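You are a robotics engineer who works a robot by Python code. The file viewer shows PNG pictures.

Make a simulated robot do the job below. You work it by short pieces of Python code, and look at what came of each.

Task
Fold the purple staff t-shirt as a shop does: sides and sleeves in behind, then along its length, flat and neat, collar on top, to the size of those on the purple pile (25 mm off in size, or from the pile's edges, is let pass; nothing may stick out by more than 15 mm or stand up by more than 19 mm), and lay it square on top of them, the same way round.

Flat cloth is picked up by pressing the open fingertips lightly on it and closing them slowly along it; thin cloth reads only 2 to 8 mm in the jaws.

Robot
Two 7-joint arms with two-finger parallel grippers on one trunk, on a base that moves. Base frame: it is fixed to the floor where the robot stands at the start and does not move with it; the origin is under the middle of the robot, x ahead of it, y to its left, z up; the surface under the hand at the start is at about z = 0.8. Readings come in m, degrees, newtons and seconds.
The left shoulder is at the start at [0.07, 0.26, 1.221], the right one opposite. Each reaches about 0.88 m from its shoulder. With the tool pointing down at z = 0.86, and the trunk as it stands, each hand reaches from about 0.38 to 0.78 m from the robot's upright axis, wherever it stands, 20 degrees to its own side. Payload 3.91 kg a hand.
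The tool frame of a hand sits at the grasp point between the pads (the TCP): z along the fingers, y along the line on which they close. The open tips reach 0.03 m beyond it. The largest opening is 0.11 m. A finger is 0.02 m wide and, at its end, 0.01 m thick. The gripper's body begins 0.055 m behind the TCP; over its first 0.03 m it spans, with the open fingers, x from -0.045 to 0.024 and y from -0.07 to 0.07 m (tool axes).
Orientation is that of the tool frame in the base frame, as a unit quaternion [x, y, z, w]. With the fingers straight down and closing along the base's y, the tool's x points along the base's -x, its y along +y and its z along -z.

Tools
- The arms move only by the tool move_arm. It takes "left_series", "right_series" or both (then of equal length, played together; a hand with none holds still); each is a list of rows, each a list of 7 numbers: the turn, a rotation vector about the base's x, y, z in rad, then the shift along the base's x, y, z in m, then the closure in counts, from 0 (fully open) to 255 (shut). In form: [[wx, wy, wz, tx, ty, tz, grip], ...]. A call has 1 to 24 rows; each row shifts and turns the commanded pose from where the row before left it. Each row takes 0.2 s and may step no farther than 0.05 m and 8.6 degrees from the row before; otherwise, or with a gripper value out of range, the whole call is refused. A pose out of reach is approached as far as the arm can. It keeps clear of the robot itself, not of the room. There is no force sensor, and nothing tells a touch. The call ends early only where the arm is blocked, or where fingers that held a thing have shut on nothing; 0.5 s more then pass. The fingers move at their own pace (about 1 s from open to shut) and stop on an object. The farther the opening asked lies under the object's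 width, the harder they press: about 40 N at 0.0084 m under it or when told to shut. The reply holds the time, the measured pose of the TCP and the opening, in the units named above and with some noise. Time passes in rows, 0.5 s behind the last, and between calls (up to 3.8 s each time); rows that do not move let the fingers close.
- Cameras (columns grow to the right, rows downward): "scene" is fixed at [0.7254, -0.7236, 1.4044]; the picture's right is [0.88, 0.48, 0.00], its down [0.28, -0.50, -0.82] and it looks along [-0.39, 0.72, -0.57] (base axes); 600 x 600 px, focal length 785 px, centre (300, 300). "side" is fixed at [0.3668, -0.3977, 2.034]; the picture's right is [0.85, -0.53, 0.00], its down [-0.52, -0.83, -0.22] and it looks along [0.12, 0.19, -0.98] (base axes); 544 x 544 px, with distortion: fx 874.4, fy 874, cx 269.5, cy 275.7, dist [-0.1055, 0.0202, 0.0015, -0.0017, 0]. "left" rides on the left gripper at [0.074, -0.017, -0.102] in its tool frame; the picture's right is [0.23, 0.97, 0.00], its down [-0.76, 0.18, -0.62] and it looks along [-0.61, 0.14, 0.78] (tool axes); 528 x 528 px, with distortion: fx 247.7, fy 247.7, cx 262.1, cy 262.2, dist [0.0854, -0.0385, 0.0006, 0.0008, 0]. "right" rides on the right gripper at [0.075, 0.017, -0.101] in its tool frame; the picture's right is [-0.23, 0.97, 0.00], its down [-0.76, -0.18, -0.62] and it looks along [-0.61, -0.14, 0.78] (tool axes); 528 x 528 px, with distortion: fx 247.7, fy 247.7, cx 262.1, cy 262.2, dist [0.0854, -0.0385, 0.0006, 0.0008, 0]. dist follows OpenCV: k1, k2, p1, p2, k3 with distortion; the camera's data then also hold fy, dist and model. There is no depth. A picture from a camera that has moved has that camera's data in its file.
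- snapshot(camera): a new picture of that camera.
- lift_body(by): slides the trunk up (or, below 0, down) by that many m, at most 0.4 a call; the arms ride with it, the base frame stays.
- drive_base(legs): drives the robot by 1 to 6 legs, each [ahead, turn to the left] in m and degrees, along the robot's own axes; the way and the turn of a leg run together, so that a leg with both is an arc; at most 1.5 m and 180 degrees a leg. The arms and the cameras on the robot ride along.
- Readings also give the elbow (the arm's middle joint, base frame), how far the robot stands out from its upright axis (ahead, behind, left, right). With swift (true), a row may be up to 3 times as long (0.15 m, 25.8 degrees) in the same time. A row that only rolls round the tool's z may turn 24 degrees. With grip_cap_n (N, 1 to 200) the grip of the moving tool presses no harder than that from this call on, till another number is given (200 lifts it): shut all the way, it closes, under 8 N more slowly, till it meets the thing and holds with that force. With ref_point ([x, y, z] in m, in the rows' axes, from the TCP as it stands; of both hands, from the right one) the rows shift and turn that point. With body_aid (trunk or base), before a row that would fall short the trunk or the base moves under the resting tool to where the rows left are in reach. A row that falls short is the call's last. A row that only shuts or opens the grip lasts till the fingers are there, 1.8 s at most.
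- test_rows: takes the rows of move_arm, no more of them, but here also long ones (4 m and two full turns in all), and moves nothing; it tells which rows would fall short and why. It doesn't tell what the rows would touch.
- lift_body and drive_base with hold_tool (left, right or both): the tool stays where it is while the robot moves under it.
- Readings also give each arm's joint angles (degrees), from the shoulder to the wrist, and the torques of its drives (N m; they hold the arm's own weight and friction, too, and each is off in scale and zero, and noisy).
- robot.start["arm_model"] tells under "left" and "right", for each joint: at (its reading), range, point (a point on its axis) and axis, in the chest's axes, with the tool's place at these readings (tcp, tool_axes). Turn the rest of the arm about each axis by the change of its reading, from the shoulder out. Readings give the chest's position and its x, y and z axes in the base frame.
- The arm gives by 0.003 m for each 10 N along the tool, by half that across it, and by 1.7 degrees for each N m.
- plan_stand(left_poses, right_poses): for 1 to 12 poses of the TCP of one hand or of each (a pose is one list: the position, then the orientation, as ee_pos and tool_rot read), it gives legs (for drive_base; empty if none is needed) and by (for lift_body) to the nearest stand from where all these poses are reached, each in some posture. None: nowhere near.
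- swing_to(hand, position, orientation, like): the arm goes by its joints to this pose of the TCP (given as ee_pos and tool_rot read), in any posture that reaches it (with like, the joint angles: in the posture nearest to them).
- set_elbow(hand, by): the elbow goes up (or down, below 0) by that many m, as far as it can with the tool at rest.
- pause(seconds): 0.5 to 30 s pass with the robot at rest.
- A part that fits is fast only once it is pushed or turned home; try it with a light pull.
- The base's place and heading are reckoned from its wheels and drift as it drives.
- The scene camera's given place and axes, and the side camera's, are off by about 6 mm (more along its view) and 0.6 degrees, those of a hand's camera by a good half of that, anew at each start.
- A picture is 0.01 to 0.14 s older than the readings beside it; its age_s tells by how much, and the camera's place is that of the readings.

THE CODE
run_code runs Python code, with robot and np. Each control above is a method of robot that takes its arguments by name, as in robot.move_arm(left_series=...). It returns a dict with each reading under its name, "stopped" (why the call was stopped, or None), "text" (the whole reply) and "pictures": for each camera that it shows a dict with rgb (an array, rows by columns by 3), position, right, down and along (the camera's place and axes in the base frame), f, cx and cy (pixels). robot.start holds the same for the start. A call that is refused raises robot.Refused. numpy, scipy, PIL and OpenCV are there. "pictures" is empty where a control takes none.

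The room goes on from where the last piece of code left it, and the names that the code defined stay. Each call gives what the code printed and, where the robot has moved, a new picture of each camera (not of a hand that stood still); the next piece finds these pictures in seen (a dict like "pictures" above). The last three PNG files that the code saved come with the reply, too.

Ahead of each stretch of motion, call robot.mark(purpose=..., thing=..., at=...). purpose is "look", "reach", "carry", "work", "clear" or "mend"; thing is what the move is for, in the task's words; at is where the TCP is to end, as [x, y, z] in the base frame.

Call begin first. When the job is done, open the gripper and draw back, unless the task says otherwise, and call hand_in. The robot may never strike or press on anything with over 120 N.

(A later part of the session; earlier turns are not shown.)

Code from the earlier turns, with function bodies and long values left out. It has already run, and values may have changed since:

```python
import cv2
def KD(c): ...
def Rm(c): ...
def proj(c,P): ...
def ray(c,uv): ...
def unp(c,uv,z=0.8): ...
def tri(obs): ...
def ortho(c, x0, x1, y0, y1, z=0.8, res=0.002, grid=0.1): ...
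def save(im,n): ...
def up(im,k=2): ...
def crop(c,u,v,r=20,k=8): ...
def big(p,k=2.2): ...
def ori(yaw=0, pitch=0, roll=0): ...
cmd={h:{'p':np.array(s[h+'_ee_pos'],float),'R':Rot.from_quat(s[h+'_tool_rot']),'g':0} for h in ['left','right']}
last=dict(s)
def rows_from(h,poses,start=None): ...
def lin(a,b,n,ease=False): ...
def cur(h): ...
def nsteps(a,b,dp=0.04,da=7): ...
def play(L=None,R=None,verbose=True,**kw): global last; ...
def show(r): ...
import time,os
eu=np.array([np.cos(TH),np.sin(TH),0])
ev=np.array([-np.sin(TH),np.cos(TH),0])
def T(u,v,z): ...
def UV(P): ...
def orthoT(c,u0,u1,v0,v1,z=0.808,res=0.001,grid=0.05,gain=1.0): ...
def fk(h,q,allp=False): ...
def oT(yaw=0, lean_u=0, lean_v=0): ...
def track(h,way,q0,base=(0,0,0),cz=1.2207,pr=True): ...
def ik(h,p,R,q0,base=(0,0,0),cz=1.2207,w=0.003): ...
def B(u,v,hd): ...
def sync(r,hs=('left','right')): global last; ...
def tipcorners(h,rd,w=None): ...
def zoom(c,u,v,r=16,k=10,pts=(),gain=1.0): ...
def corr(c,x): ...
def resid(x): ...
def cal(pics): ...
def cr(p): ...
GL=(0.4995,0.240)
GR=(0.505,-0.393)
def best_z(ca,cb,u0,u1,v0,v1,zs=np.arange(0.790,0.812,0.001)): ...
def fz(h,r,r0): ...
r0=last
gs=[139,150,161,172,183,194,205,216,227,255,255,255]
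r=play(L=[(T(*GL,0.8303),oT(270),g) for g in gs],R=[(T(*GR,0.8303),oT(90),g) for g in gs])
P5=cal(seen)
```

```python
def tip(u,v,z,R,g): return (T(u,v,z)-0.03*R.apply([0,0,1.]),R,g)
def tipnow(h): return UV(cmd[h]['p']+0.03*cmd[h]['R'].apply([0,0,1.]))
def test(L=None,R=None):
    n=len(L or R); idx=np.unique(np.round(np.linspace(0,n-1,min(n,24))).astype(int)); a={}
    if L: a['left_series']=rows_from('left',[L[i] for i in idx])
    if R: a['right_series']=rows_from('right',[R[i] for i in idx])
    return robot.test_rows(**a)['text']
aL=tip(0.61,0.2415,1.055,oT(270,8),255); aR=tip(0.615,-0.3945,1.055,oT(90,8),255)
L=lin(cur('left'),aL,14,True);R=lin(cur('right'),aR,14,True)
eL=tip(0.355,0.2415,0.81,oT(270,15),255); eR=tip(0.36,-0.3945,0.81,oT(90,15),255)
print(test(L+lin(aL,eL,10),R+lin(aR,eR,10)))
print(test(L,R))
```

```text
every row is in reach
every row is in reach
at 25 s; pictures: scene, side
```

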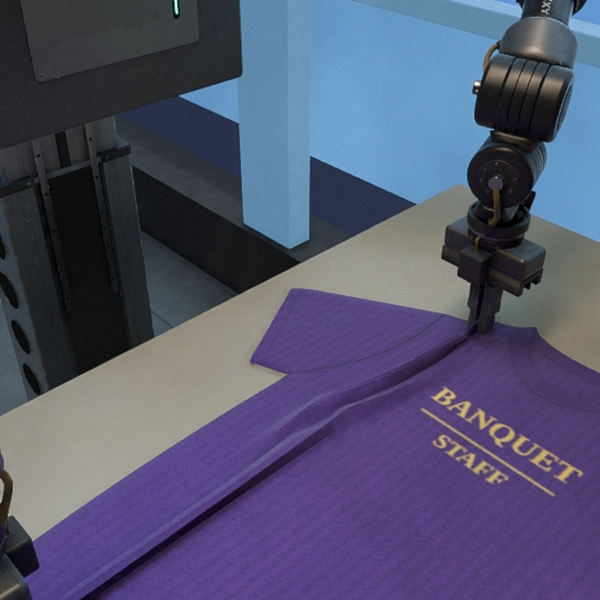

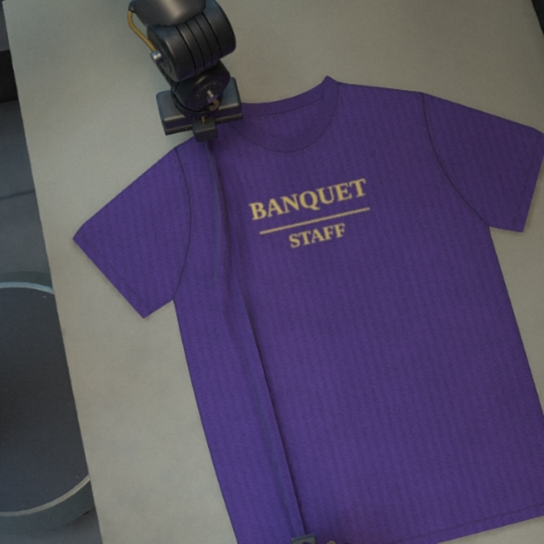

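```python
robot.mark(purpose='work',thing='purple staff t-shirt, fold the near side and sleeve behind',at=aL[0].tolist())
r=play(L=L,R=R)
```

```text
t 28.5
left [0.6512, 0.0381, 1.0849] err [0.0001 0.0002 0.0002] ang 0.2 w 0.0044 q [119.5, 25.0, -119.4, 88.2, -70.5, 20.2, 61.7] tq [22.11, -1.1, 6.33, -4.58, 0.03, -0.4, 0.05]
right [0.4553, -0.5665, 1.0854] err [0.0002 0.0006 0.0007] ang 0.1 w 0.0041 q [120.8, 38.5, -124.3, 80.7, -73.5, 20.5, 39.8] tq [14.97, -4.87, 5.42, -4.22, 0.18, -0.31, 0.15]
at 29 s; pictures: scene, right, left, side
```

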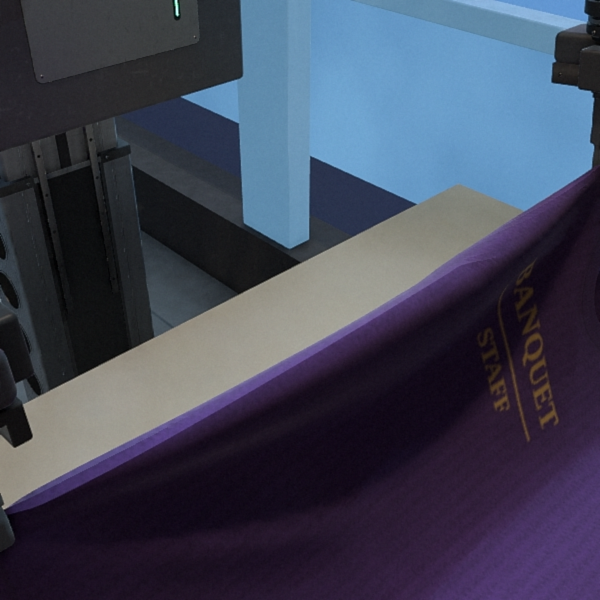

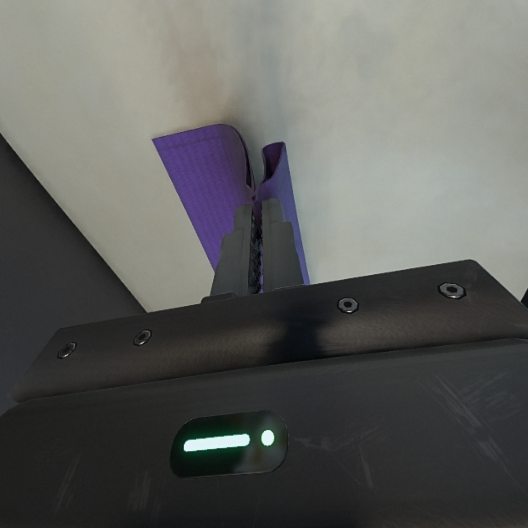

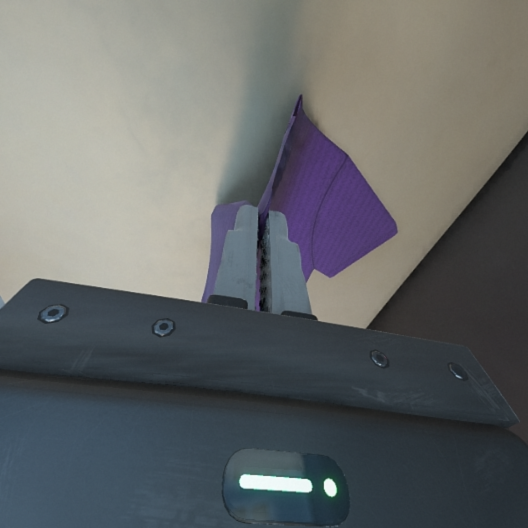

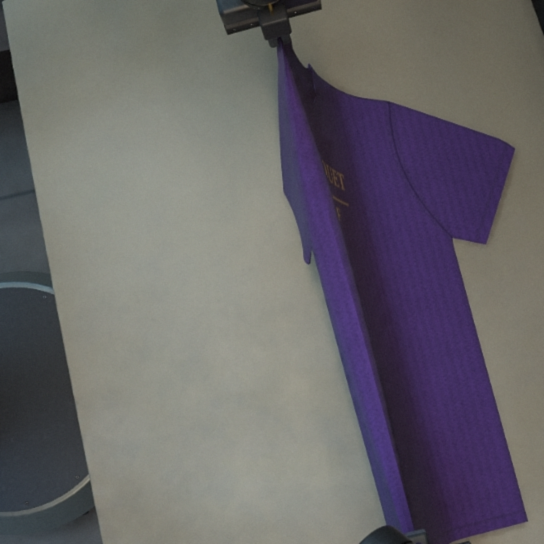

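```python
P6=cal(seen)
def Z(c,x0,x1,y0,y1,k=4,g=1.5): return up(np.clip(c['rgb'][y0:y1,x0:x1]*g,0,255).astype(np.uint8),k)
save(np.hstack([Z(P6['left'],180,340,80,320),Z(P6['right'],170,330,80,320)]),'a.png')
save(Z(P6['side'],220,420,20,320,4,1.9),'b.png')
save(Z(P6['scene'],0,600,0,600,1.8,2.2),'c.png')
```

```text
at 29 s; pictures: a.png, b.png, c.png
```

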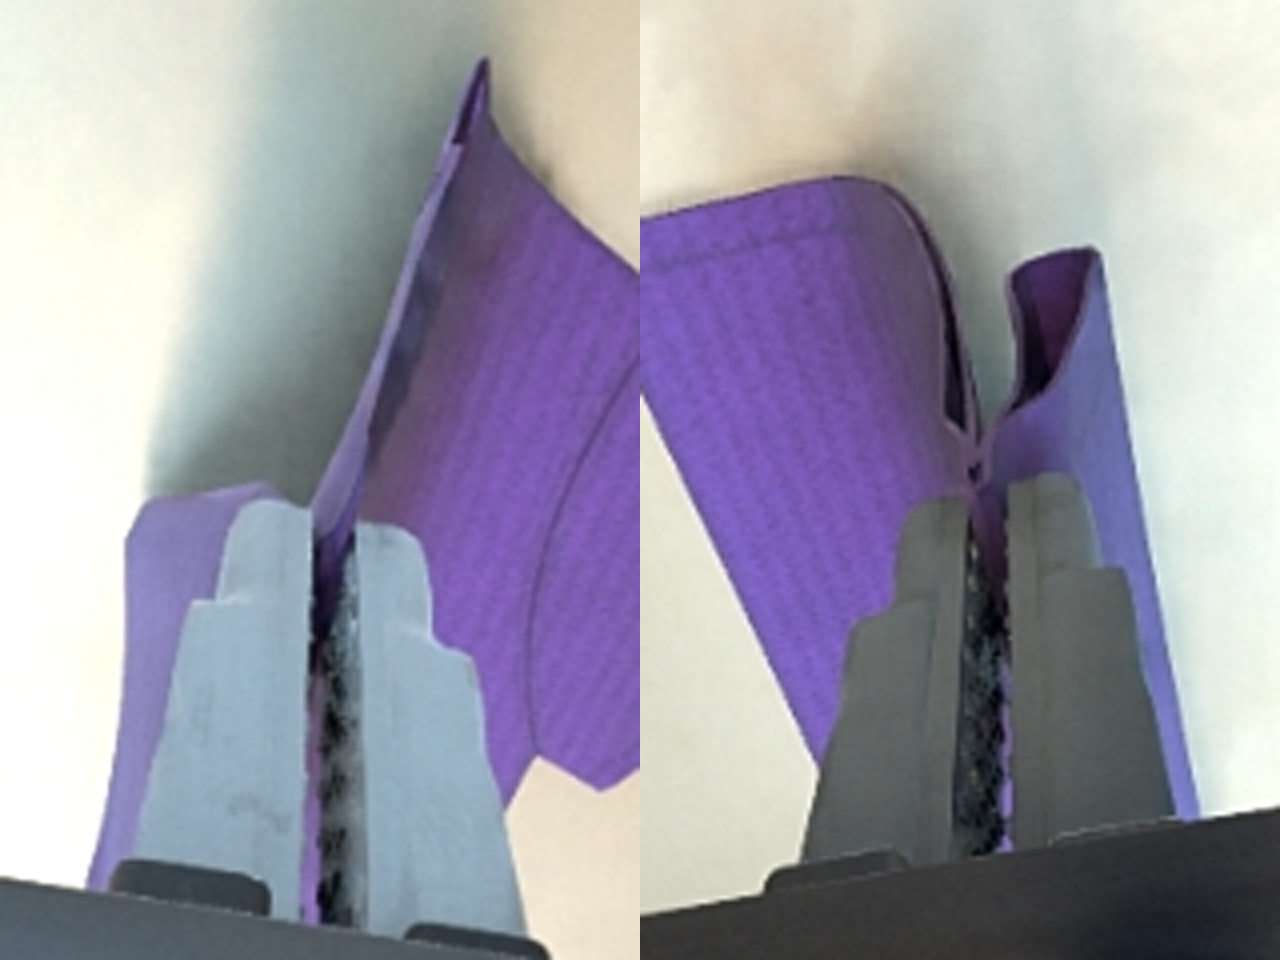

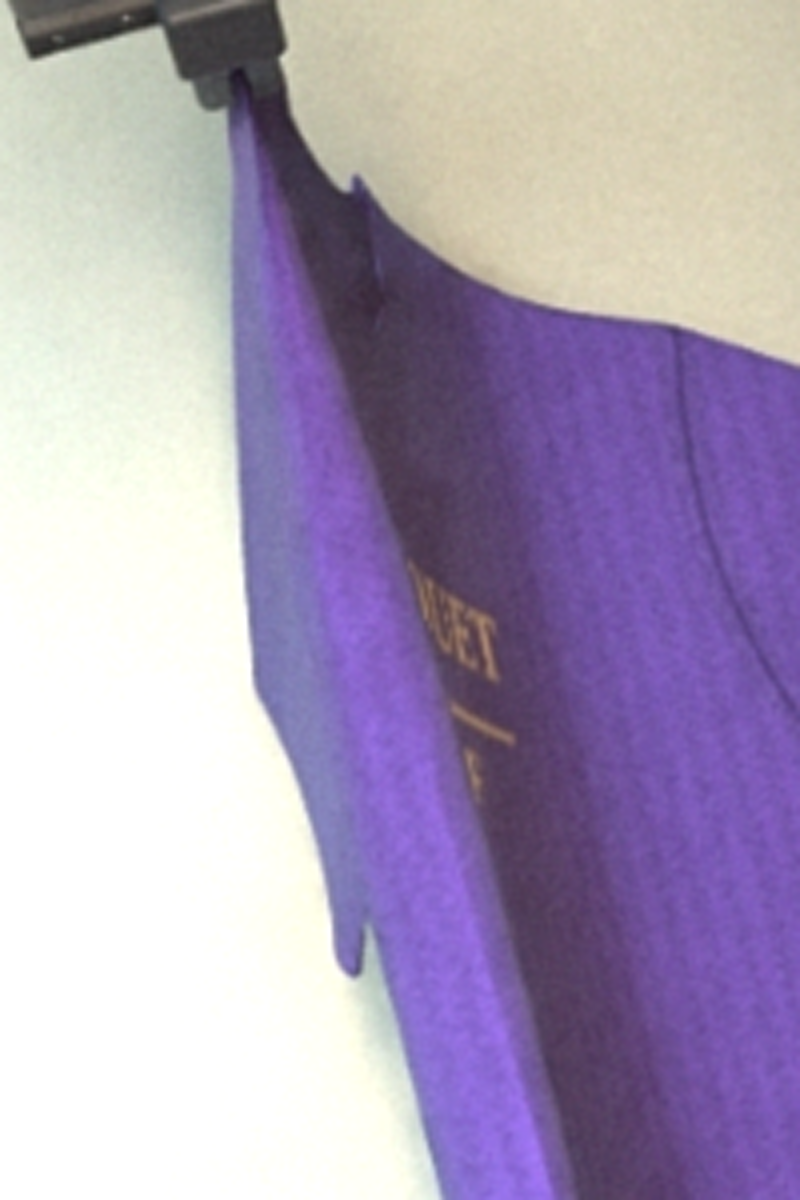

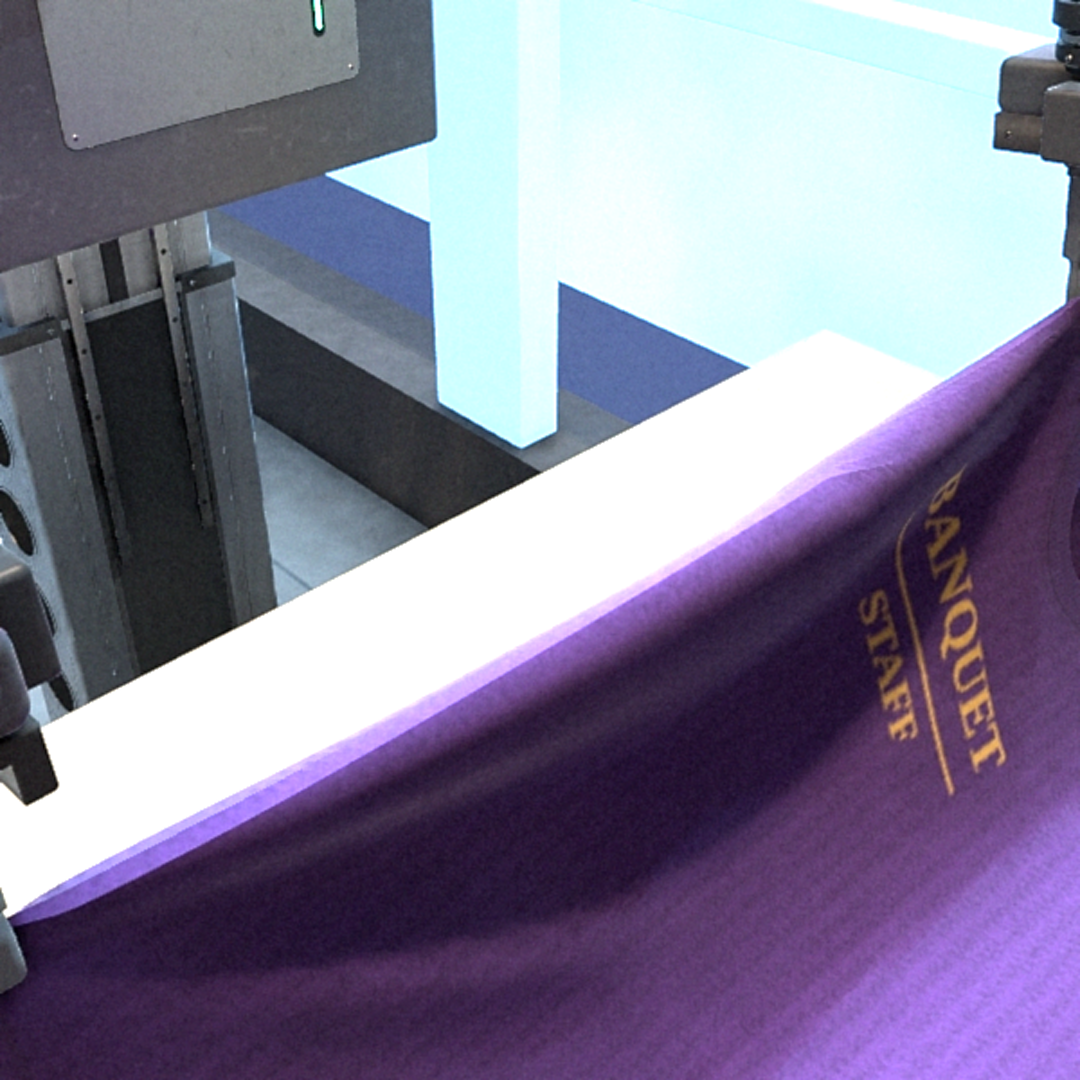

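```python
for uv in [(213,206),(211.5,214),(216,204)]:
    P,e=tri([(P6['left'],np.array(uv)),(P6['side'],np.array((283.3,190.)))]);print(UV(P).round(3),e)
def onplane_u(c,uv,u):
    v=ray(c,uv);p=np.array(c['position']);return UV(p+v*((u-p@eu)/(v@eu))[:,None])
print(onplane_u(P6['scene'],np.array([(20,908),(300,765),(500,667),(700,552),(850,445),(1000,348),(1070,303)])/1.8,0.605).round(3))
for z in (0.80,0.82,0.84,0.86): print(z,UV(unp(P6['side'],[(283.3,190),(307.5,263.5)],z)).round(3).tolist(),UV(unp(P6['left'],[(213,206)],z)).round(3))
print(UV(unp(P6['side'],[(515,148),(487,244),(453,237),(527,521),(388,101)],0.802)).round(3))
```

```text
[0.592 0.123 0.815] [array([0.5, 0.1]), array([-0.6,  0.1])]
[0.59  0.118 0.831] [array([0.5, 0.1]), array([-0.5,  0.1])]
[0.594 0.125 0.809] [array([-0.7, -0.2]), array([ 0.8, -0.1])]
[[ 0.605 -0.379  1.062]
 [ 0.605 -0.278  1.054]
 [ 0.605 -0.187  1.045]
 [ 0.605 -0.072  1.043]
 [ 0.605  0.031  1.053]
 [ 0.605  0.156  1.059]
 [ 0.605  0.223  1.062]]
0.8 [[0.594, 0.128, 0.8], [0.602, 0.011, 0.8]] [[0.592 0.116 0.8  ]]
0.82 [[0.592, 0.122, 0.82], [0.6, 0.007, 0.82]] [[0.591 0.126 0.82 ]]
0.84 [[0.59, 0.115, 0.84], [0.598, 0.002, 0.84]] [[0.59  0.137 0.84 ]]
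0.86 [[0.588, 0.109, 0.86], [0.596, -0.002, 0.86]] [[0.59  0.147 0.86 ]]
[[ 0.952  0.114  0.802]
 [ 0.867 -0.02   0.802]
 [ 0.82   0.001  0.802]
 [ 0.812 -0.414  0.802]
 [ 0.783  0.23   0.802]]
at 29 s; pictures: none, as the robot has not moved
```

```python
from scipy.interpolate import PchipInterpolator
def curve(pts,n,ease=0.5):
    pts=np.array(pts,float); d=np.r_[0,np.cumsum(np.linalg.norm(np.diff(pts[:,:3],axis=0),axis=1))]; d/=d[-1]
    f=PchipInterpolator(d,pts); t=np.arange(1,n+1)/n; t=(1-ease)*t+ease*(3*t*t-2*t**3)
    return f(t)
way=[(0.61,0,1.055,8),(0.545,0,1.015,10),(0.44,0,0.925,12),(0.365,0,0.852,12),(0.337,0,0.82,12),(0.325,0,0.813,12)]
C=curve(way,18)
L=[tip(u,0.2415,z,oT(270,l),255) for u,_,z,l in C];R=[tip(u+0.005,-0.3945,z,oT(90,l),255) for u,_,z,l in C]
t=test(L,R);print(t)
if t.startswith('every'):
    robot.mark(purpose='work',thing='purple staff t-shirt, lay the near side and sleeve behind',at=L[-1][0].tolist())
    r=play(L=L,R=R)
```

```text
every row is in reach
t 34.0
left [0.3799, 0.1274, 0.8414] err [ 0.0012 -0.0011 -0.0009] ang 0.2 w 0.0044 q [97.5, 17.0, -146.5, 143.6, -50.4, -46.1, 111.2] tq [17.22, 0.07, 2.78, 3.52, -0.47, -0.03, -0.01]
right [0.1826, -0.4761, 0.8428] err [-0.0001  0.0004  0.0005] ang 0.2 w 0.0041 q [88.0, 71.0, -122.7, 137.4, -58.5, -35.4, 57.4] tq [7.52, 0.26, 4.47, 3.51, 0.09, -0.05, 0.04]
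at 34 s; pictures: scene, right, left, side
```

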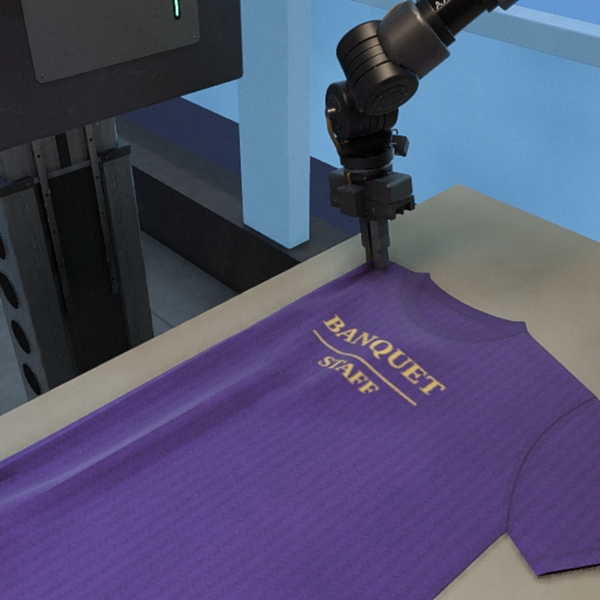

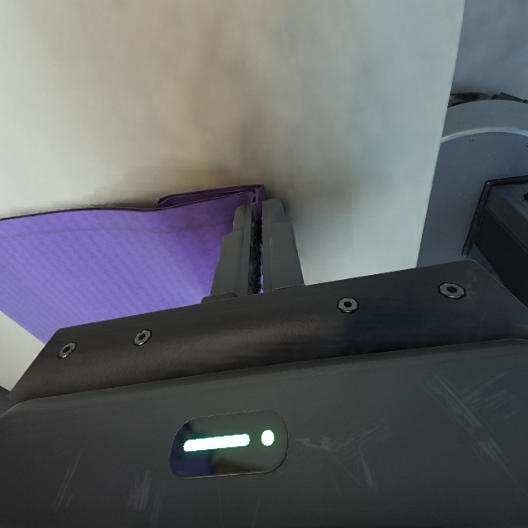

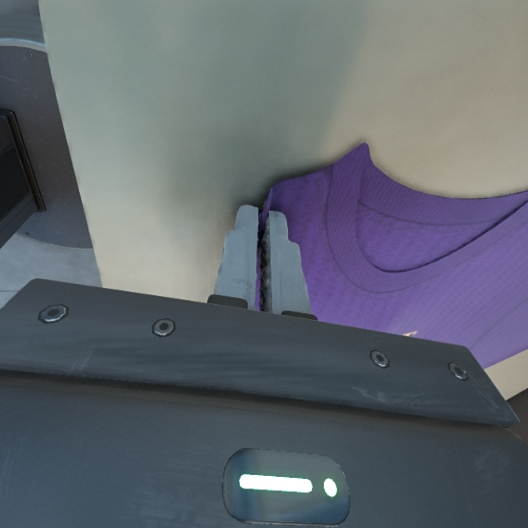

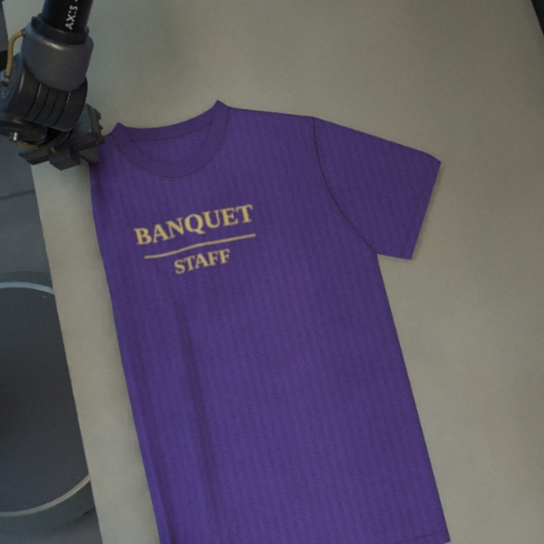

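```python
P7=cal(seen)
save(orthoT(P7['side'],0.2,0.95,-0.5,0.4,z=0.805,gain=1.8),'a.png')
save(Z(P7['right'],60,300,150,300,5,1.4),'b.png')
save(Z(P7['scene'],0,600,200,600,2,1.7),'c.png')
```

```text
at 34 s; pictures: a.png, b.png, c.png
```

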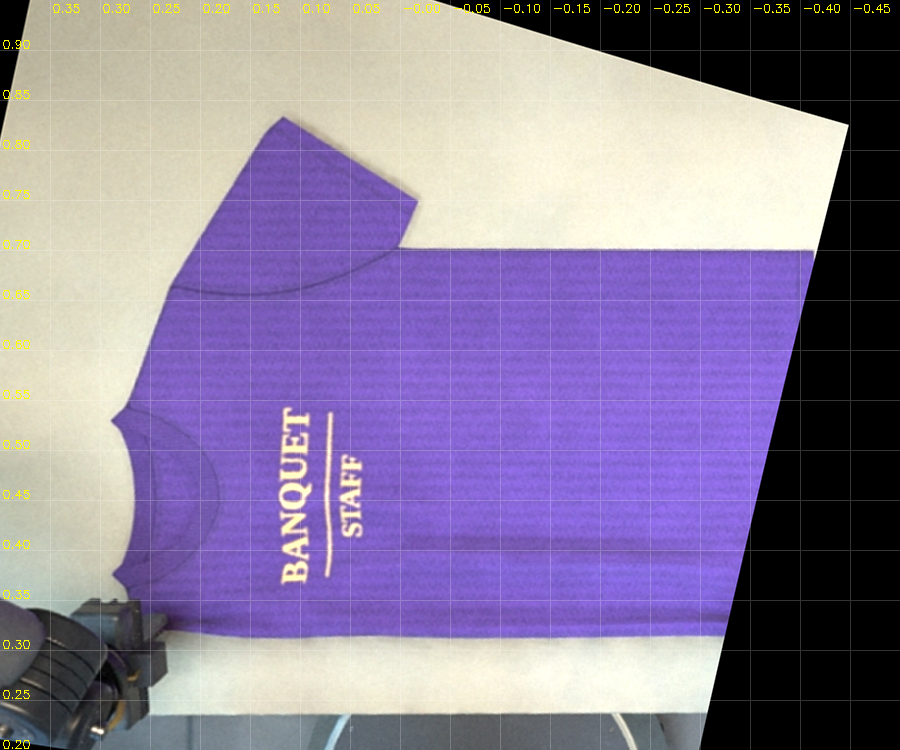

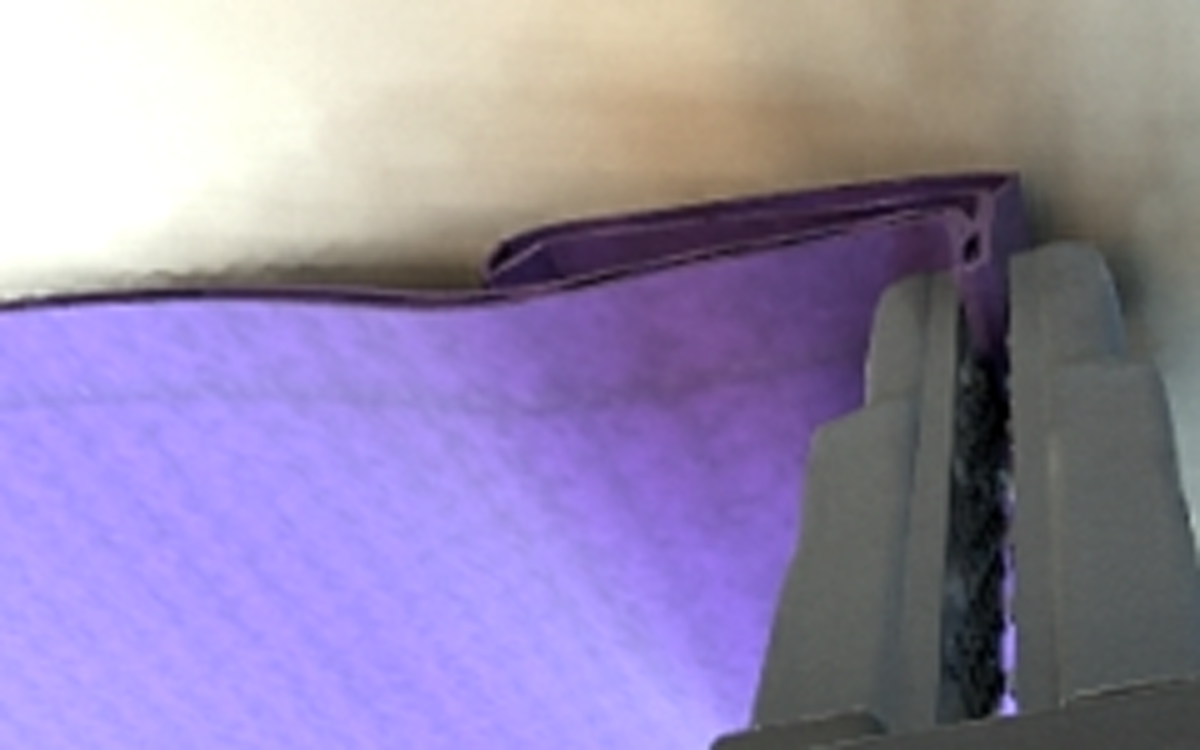

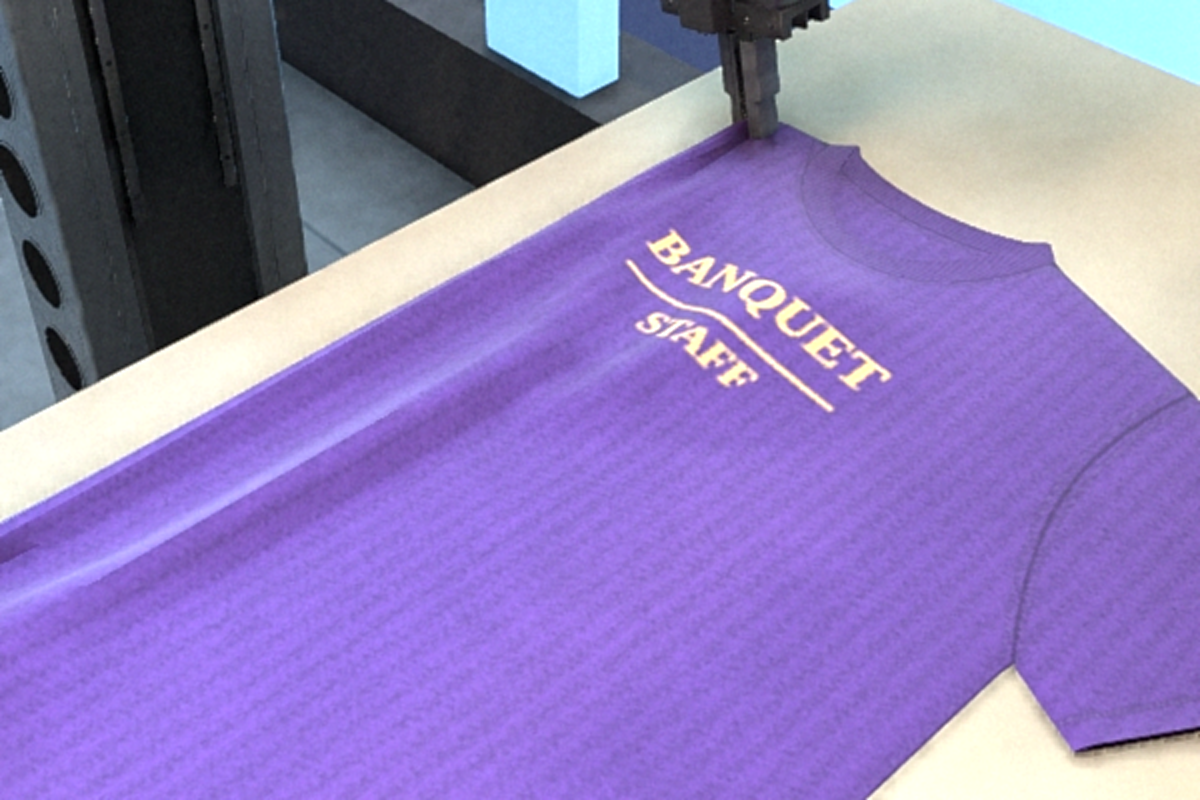

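```python
robot.mark(purpose='clear',thing='purple staff t-shirt, near fold',at=T(0.335,0.2415,0.88).tolist())
GL2=(0.6015,0.236); GR2=(0.6015,-0.396)
def rel(h,v0,G,yaw,du):
    a=cur(h); out=[(a[0],a[1],205)]
    C=curve([(0.325+du,v0,0.813,12,205),(0.327+du,v0,0.835,10,160),(0.37+du,v0,0.875,6,139),(0.52,G[1],0.88,1,139),(G[0],G[1],0.85,0,139)],12,0.6)
    return out+[tip(u,v,z,oT(yaw,l),g if g<137 or g>147 else 139) for u,v,z,l,g in C]
L=rel('left',0.2415,GL2,270,0);R=rel('right',-0.3945,GR2,90,0.005)
t=test(L,R);print(t)
if t.startswith('every'):
    r=play(L=L[:5],R=R[:5],verbose=False)
    robot.mark(purpose='reach',thing='purple staff t-shirt, far fold line',at=L[-1][0].tolist())
    r=play(L=L[5:],R=R[5:])
```

```text
left hand would fall short: row 2 (row 2: joint 3, 4 at its end (1 is at the shoulder); short by 0.016 m and 1.0 degrees; another posture of the arm reaches the last pose; with body_aid the robot looks for a place from which the rows are in reach)
at 34 s; pictures: scene, side
```

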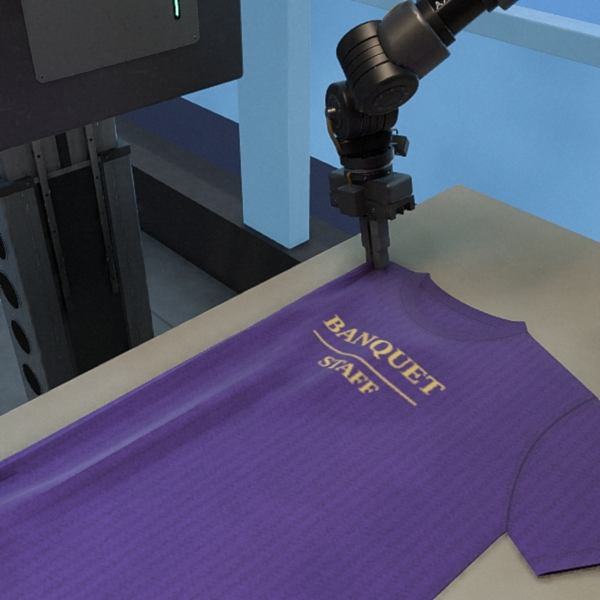

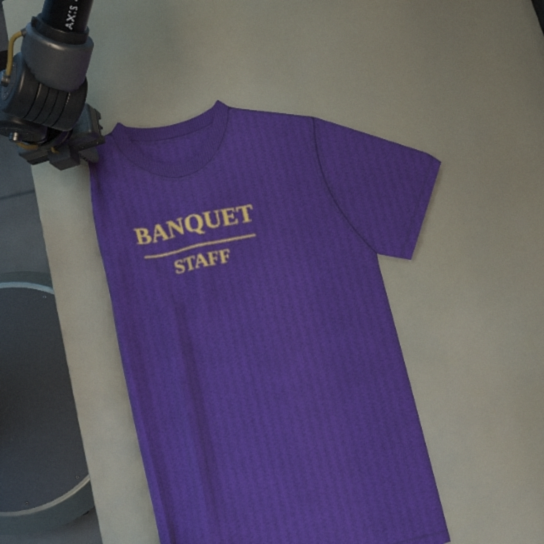

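```python
def rel(h,v0,G,yaw,du):
    a=cur(h); out=[(a[0],a[1],205)]
    for u,z,l,g in [(0.325,0.819,7,180),(0.325,0.834,1,160),(0.332,0.856,0,139)]:
        out.append(tip(u+du,v0,z,oT(yaw,l),g))
    C=curve([(0.332+du,v0,0.856),(0.37+du,v0,0.88),(0.52,G[1],0.88),(G[0],G[1],0.85)],9,0.3)
    return out+[tip(u,v,z,oT(yaw,0),139) for u,v,z in C]
L=rel('left',0.2415,GL2,270,0);R=rel('right',-0.3945,GR2,90,0.005)
t=test(L,R);print(t)
if t.startswith('every'):
    r=play(L=L[:4],R=R[:4],verbose=False)
    robot.mark(purpose='reach',thing='purple staff t-shirt, far fold line',at=L[-1][0].tolist())
    r=play(L=L[4:],R=R[4:])
```

```text
every row is in reach
t 38.3
left [0.6448, 0.0341, 0.8805] err [-0.0004  0.      0.0005] ang 0.2 w 0.0505 q [97.4, 20.7, -123.9, 77.9, -60.4, 12.9, 58.5] tq [24.15, 0.63, 5.82, -2.66, -0.02, -0.1, 0.11]
right [0.4451, -0.566, 0.8802] err [-0.0007 -0.0004  0.0002] ang 0.2 w 0.05 q [94.1, 37.2, -117.6, 70.5, -67.0, 11.1, 34.7] tq [16.28, -0.42, 4.81, -2.02, 0.16, -0.13, 0.11]
at 38 s; pictures: scene, right, left, side
```

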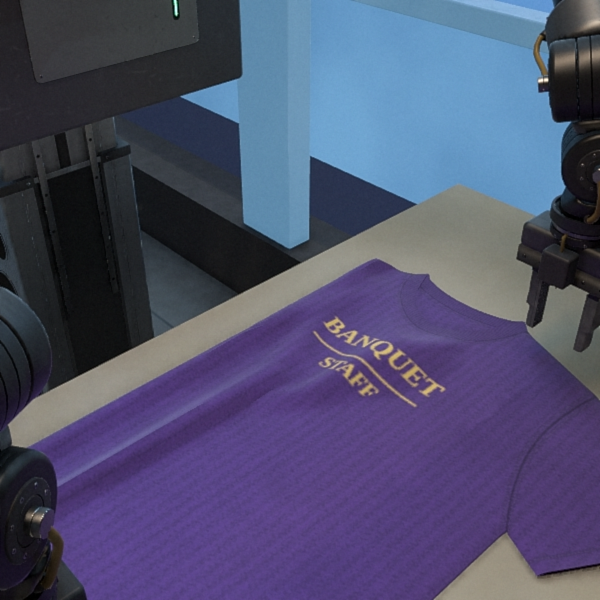

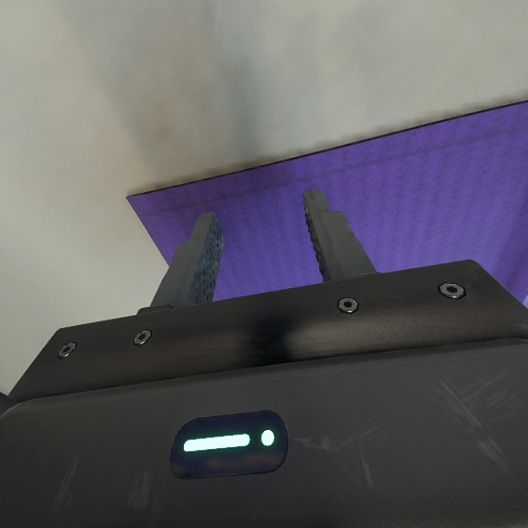

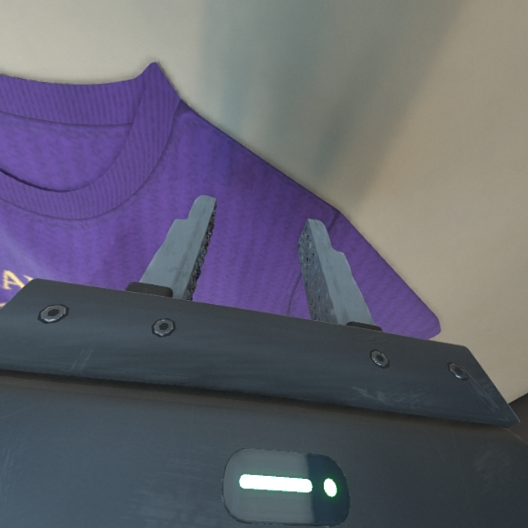

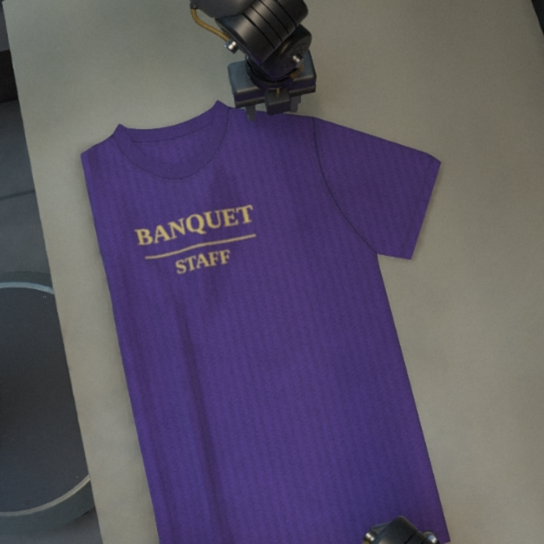

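```python
P8=cal(seen)
save(orthoT(P8['side'],0.2,0.95,-0.5,0.4,z=0.805,gain=1.8),'a.png')
save(np.hstack([orthoT(P8['left'],0.35,0.85,0.05,0.35,z=0.802,res=0.0006),orthoT(P8['right'],0.35,0.85,-0.5,-0.2,z=0.802,res=0.0006)]),'b.png')
save(Z(P8['scene'],0,600,200,600,2,1.7),'c.png')
```

```text
at 38 s; pictures: a.png, b.png, c.png
```

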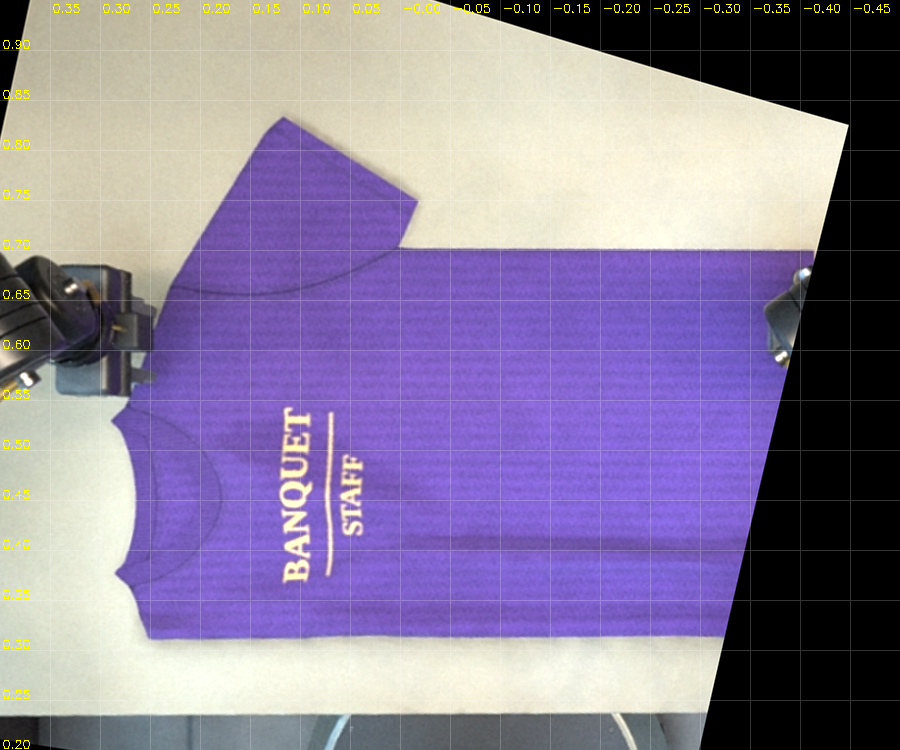

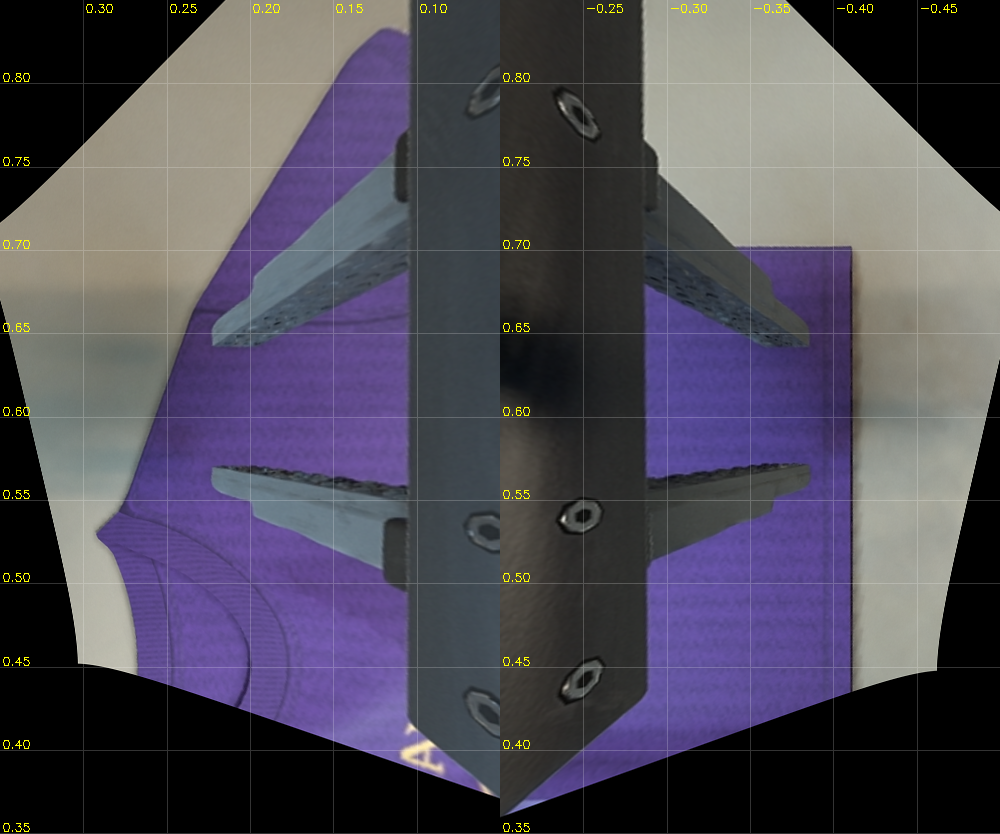

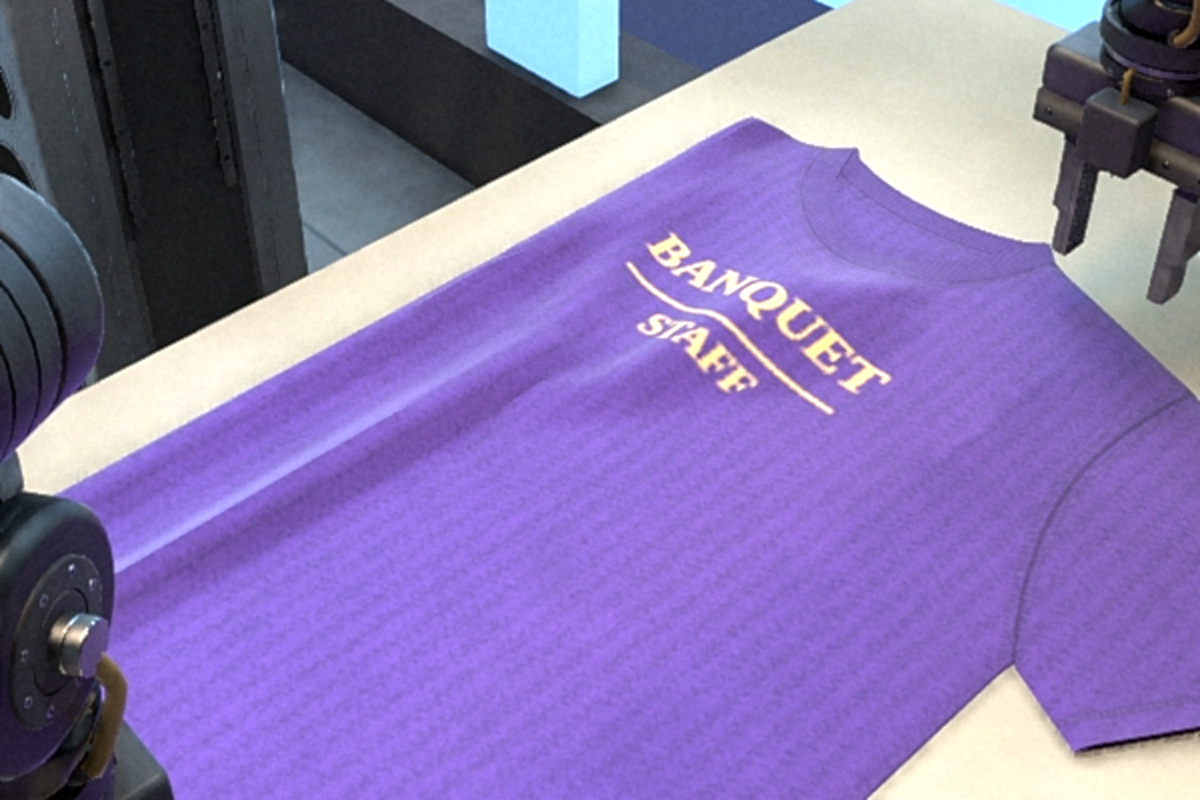

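```python
def onplane_v(c,uv,vv):
    v=ray(c,uv);p=np.array(c['position']);return UV(p+v*((vv-p@ev)/(v@ev))[:,None])
pts=np.array([(628,262),(645,283),(665,299),(690,309),(712,313),(735,330),(760,356),(790,380),(832,410)])
uv=(pts+0.5)/2-0.5+[0,200]
print(onplane_v(P8['scene'],uv,0.069).round(3))
print(UV(tri([(P8['scene'],uv[0]),(P8['side'],np.array((145.3,257.7)))])[0]).round(3),UV(tri([(P8['scene'],uv[-1]),(P8['side'],np.array((255.5,234.7)))])[0]).round(3))
print(UV(tri([(P8['scene'],np.array((375.5,258.5))),(P8['side'],np.array((81,153)))])[0]).round(3))
```

```text
[[0.379 0.069 0.816]
 [0.393 0.069 0.808]
 [0.411 0.069 0.806]
 [0.431 0.069 0.811]
 [0.449 0.069 0.818]
 [0.467 0.069 0.817]
 [0.487 0.069 0.81 ]
 [0.509 0.069 0.807]
 [0.54  0.069 0.805]]
[0.376 0.07  0.814] [0.539 0.07  0.803]
[0.314 0.25  0.81 ]
at 38 s; pictures: none, as the robot has not moved
```

```python
GL2=(0.6015,0.236); GR2=(0.6005,-0.395)
def down(G,yaw,zs,g=139): return [(T(*G,z),oT(yaw),g) for z in zs]
zs=[0.868,0.853,0.842,0.835,0.8303]
robot.mark(purpose='reach',thing='purple staff t-shirt, far fold line',at=T(*GL2,0.8303).tolist())
r0=last
r=play(L=down(GL2,270,zs),R=down(GR2,90,zs)); print(fz('left',r,r0),fz('right',r,r0))
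ok=all(0.001<r[h+'_ee_pos'][2]-0.8303<0.005 for h in ('left','right'))
if ok:
    gs=[150,161,172,183,194,205,216,227,255,255]
    def sh(g): return -min(0.0228,(g-139)/255*0.055)
    robot.mark(purpose='work',thing='purple staff t-shirt, pinch the far fold line',at=T(GL2[0]-0.023,GL2[1],0.8303).tolist())
    r=play(L=[(T(GL2[0]+sh(g),GL2[1],0.8303),oT(270),g) for g in gs],R=[(T(GR2[0]+sh(g),GR2[1],0.8303),oT(90),g) for g in gs])
```

```text
t 39.7
left [0.6447, 0.0339, 0.833] err [-0.0005 -0.0002  0.0027] ang 0.4 w 0.0505 q [91.9, 19.4, -124.6, 73.4, -57.3, 10.7, 56.6] tq [21.87, -0.55, 4.46, -2.51, -0.17, 0.11, 0.01]
right [0.444, -0.5647, 0.833] err [-0.0011 -0.0003  0.0027] ang 0.4 w 0.05 q [88.4, 35.7, -117.7, 66.6, -62.8, 9.6, 33.5] tq [14.33, -0.93, 4.21, -1.83, 0.05, 0.04, -0.02]
(array([0.6, 0. , 4.3]), 4.8) (array([ 0.5, -0.4,  3.1]), 3.5)
t 42.2
left [0.623, 0.0406, 0.833] err [-0.0006 -0.0007  0.0027] ang 0.5 w 0.004 q [92.3, 22.1, -123.4, 80.8, -57.8, 6.7, 59.9] tq [20.96, 0.41, 4.31, -1.71, -0.6, 0.24, 0.03]
right [0.4237, -0.5579, 0.833] err [ 0.0002 -0.0007  0.0027] ang 0.4 w 0.0042 q [88.7, 39.4, -116.4, 74.1, -63.0, 6.2, 36.3] tq [13.87, -0.09, 3.85, -0.82, -0.31, -0.07, 0.08]
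at 42 s; pictures: scene, right, left, side
```

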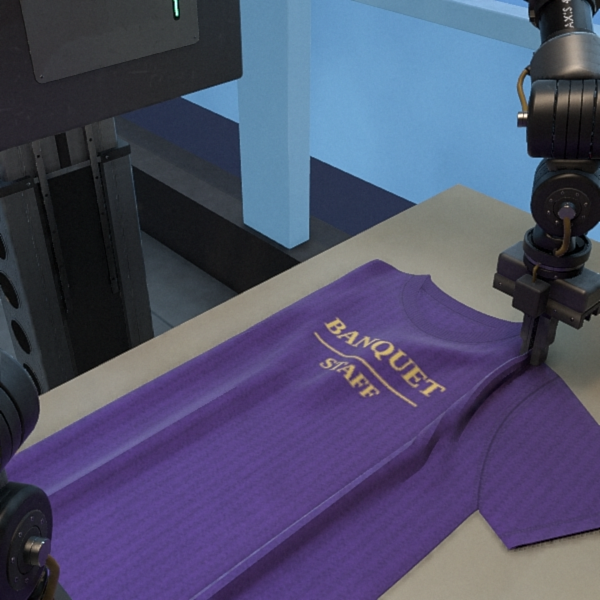

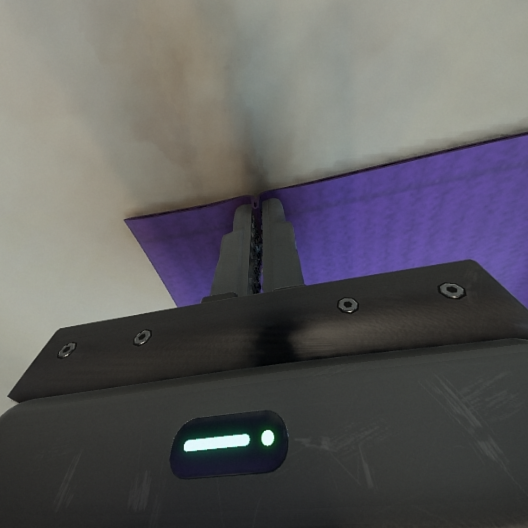

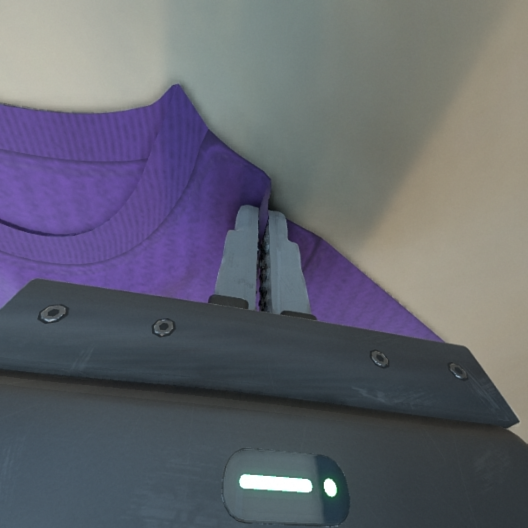

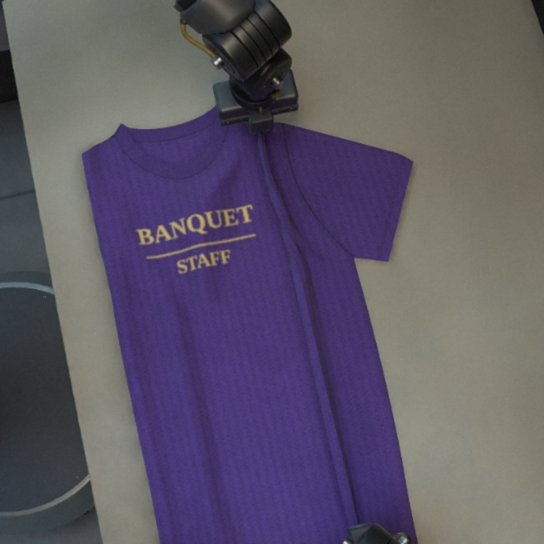

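```python
def sim2d(X,grip,path,ell=0.015,mut=0.3,muc=0.4,th=0.003,wt=None,snaps=8,dt=1.2e-4,floor=None):
    # X: nodes (n,2), grip: node index; path(t)->(x,z) for t in 0..T
    X=X.copy();n=len(X);V=np.zeros_like(X);ds=0.005;g=9.81
    wt=np.ones(n) if wt is None else wt; ws=(wt[1:]+wt[:-1])/2
    EA=500.;Bm=g*ell**3;kc=4e6;Tt=path.T;N=int(Tt/dt);out=[];m=wt*ds
    for it in range(N+1):
        if it%60==0:
            Mid=(X[1:]+X[:-1])/2;D=np.linalg.norm(X[:,None]-Mid[None],axis=2);I,J=np.nonzero(D<th+0.007);k=np.abs(I-J-0.5)>2.6;I,J=I[k],J[k]
        E=X[1:]-X[:-1];l=np.linalg.norm(E,axis=1);t=E/l[:,None];F=np.zeros_like(X);F[:,1]-=g*m
        f=(EA*ws*(l/ds-1)+0.01*ws*((V[1:]-V[:-1])*t).sum(1)/ds)[:,None]*t;F[:-1]+=f;F[1:]-=f
        a=np.arctan2(t[:-1,0]*t[1:,1]-t[:-1,1]*t[1:,0],(t[:-1]*t[1:]).sum(1));M=Bm*wt[1:-1]*a/ds
        nn=np.c_[-t[:,1],t[:,0]]/l[:,None];f0=M[:,None]*nn[:-1];f1=M[:,None]*nn[1:]
        F[:-2]-=f0;F[1:-1]+=f0+f1;F[2:]-=f1
        if len(I):
            s_=np.clip(((X[I]-X[J])*t[J]).sum(1)/l[J],0,1);d=X[I]-X[J]-s_[:,None]*E[J];dn=np.linalg.norm(d,axis=1)+1e-9;k=dn<th
            if k.any():
                i,j,s2,nr=I[k],J[k],s_[k,None],d[k]/dn[k,None];mm=np.minimum(m[i],m[j])
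                rv=V[i]-(1-s2)*V[j]-s2*V[j+1];vn=(rv*nr).sum(1);fn=np.maximum(0,mm*(0.3*kc*(th-dn[k])-200*vn));vt=rv-vn[:,None]*nr;sp=np.linalg.norm(vt,axis=1)+1e-9
                ff=fn[:,None]*nr-vt*(np.minimum(muc*fn,0.15*mm*sp/dt)/sp)[:,None]
                np.add.at(F,i,ff);np.add.at(F,j,-(1-s2)*ff);np.add.at(F,j+1,-s2*ff)
        V+=dt*(F/m[:,None]-4*V)
        fl=th/2+(0 if floor is None else floor(X[:,0]))
        dv=np.maximum(0,np.minimum((fl-X[:,1])/dt,0.05)-V[:,1])*(X[:,1]>fl-0.008);V[:,1]+=dv;V[:,0]-=np.sign(V[:,0])*np.minimum(np.abs(V[:,0]),mut*dv)
        p=path(it*dt)
        if p is not None: V[grip]=(p-X[grip])/dt
        X+=dt*V
        if it%(N//snaps)==0: out.append(X.copy())
    return out
def resample(P,ds=0.005):
    P=np.array(P,float);d=np.r_[0,np.cumsum(np.linalg.norm(np.diff(P,axis=0),axis=1))];q=np.arange(0,d[-1],ds)
    return np.c_[np.interp(q,d,P[:,0]),np.interp(q,d,P[:,1])]
class Path:
    def __init__(s,ts,ps): s.ts=ts;s.ps=np.array(ps,float);s.T=ts[-1]
    def __call__(s,t): return np.array([np.interp(t,s.ts,s.ps[:,0]),np.interp(t,s.ts,s.ps[:,1])])
def draw(outs,x0,x1,z1=0.3,k=1200):
    im=np.full((int(z1*k)+10,int((x1-x0)*k),3),255,np.uint8)
    for i,X in enumerate(outs):
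        col=tuple(int(c) for c in cv2.applyColorMap(np.uint8([[255*i//max(1,len(outs)-1)]]),cv2.COLORMAP_JET)[0,0])
        cv2.polylines(im,[np.c_[(X[:,0]-x0)*k,(z1-X[:,1])*k].astype(np.int32)],False,col,1,cv2.LINE_AA)
    return im
ims=[]
for top,fl,ff in [(0.335,0.1,0.1),(0.37,0.1,0.1)]:
    X=resample([(0.312+fl,0.0015),(0.317,0.0015),(0.312,0.005),(0.317,0.009),(0.36,0.005),(0.574,0.002),(0.579,0.02),(0.584,0.002),(0.565+ff,0.002)])
    gi=int(np.argmax(X[:,1]))
    pa=Path([0,0.3,1,1.7,2.4,2.8,3.6,4.4,5.2,5.6],[X[gi],X[gi],(0.54,0.09),(0.45,0.18),(top,0.27),(top,0.27),(0.45,0.185),(0.55,0.08),(0.603,0.015),(0.603,0.015)])
    t0=time.time();o=sim2d(X,gi,pa,snaps=14);print(top,time.time()-t0,[round(x[0,0],3) for x in o],'crease',round(o[-1][:,0].min(),3),'far flap end',o[-1][-1].round(3))
    ims.append(draw(o,0.25,0.75))
save(np.hstack(ims),'a.png')
```

```text
0.335 6.275955677032471 [np.float64(0.412), np.float64(0.412), np.float64(0.412), np.float64(0.412), np.float64(0.412), np.float64(0.412), np.float64(0.412), np.float64(0.412), np.float64(0.412), np.float64(0.412), np.float64(0.412), np.float64(0.412), np.float64(0.412), np.float64(0.412), np.float64(0.412)] crease 0.321 far flap end [0.547 0.002]
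0.37 6.544942617416382 [np.float64(0.412), np.float64(0.412), np.float64(0.412), np.float64(0.412), np.float64(0.412), np.float64(0.412), np.float64(0.412), np.float64(0.412), np.float64(0.412), np.float64(0.412), np.float64(0.412), np.float64(0.412), np.float64(0.412), np.float64(0.412), np.float64(0.412)] crease 0.321 far flap end [0.547 0.002]
at 42 s; pictures: a.png
```

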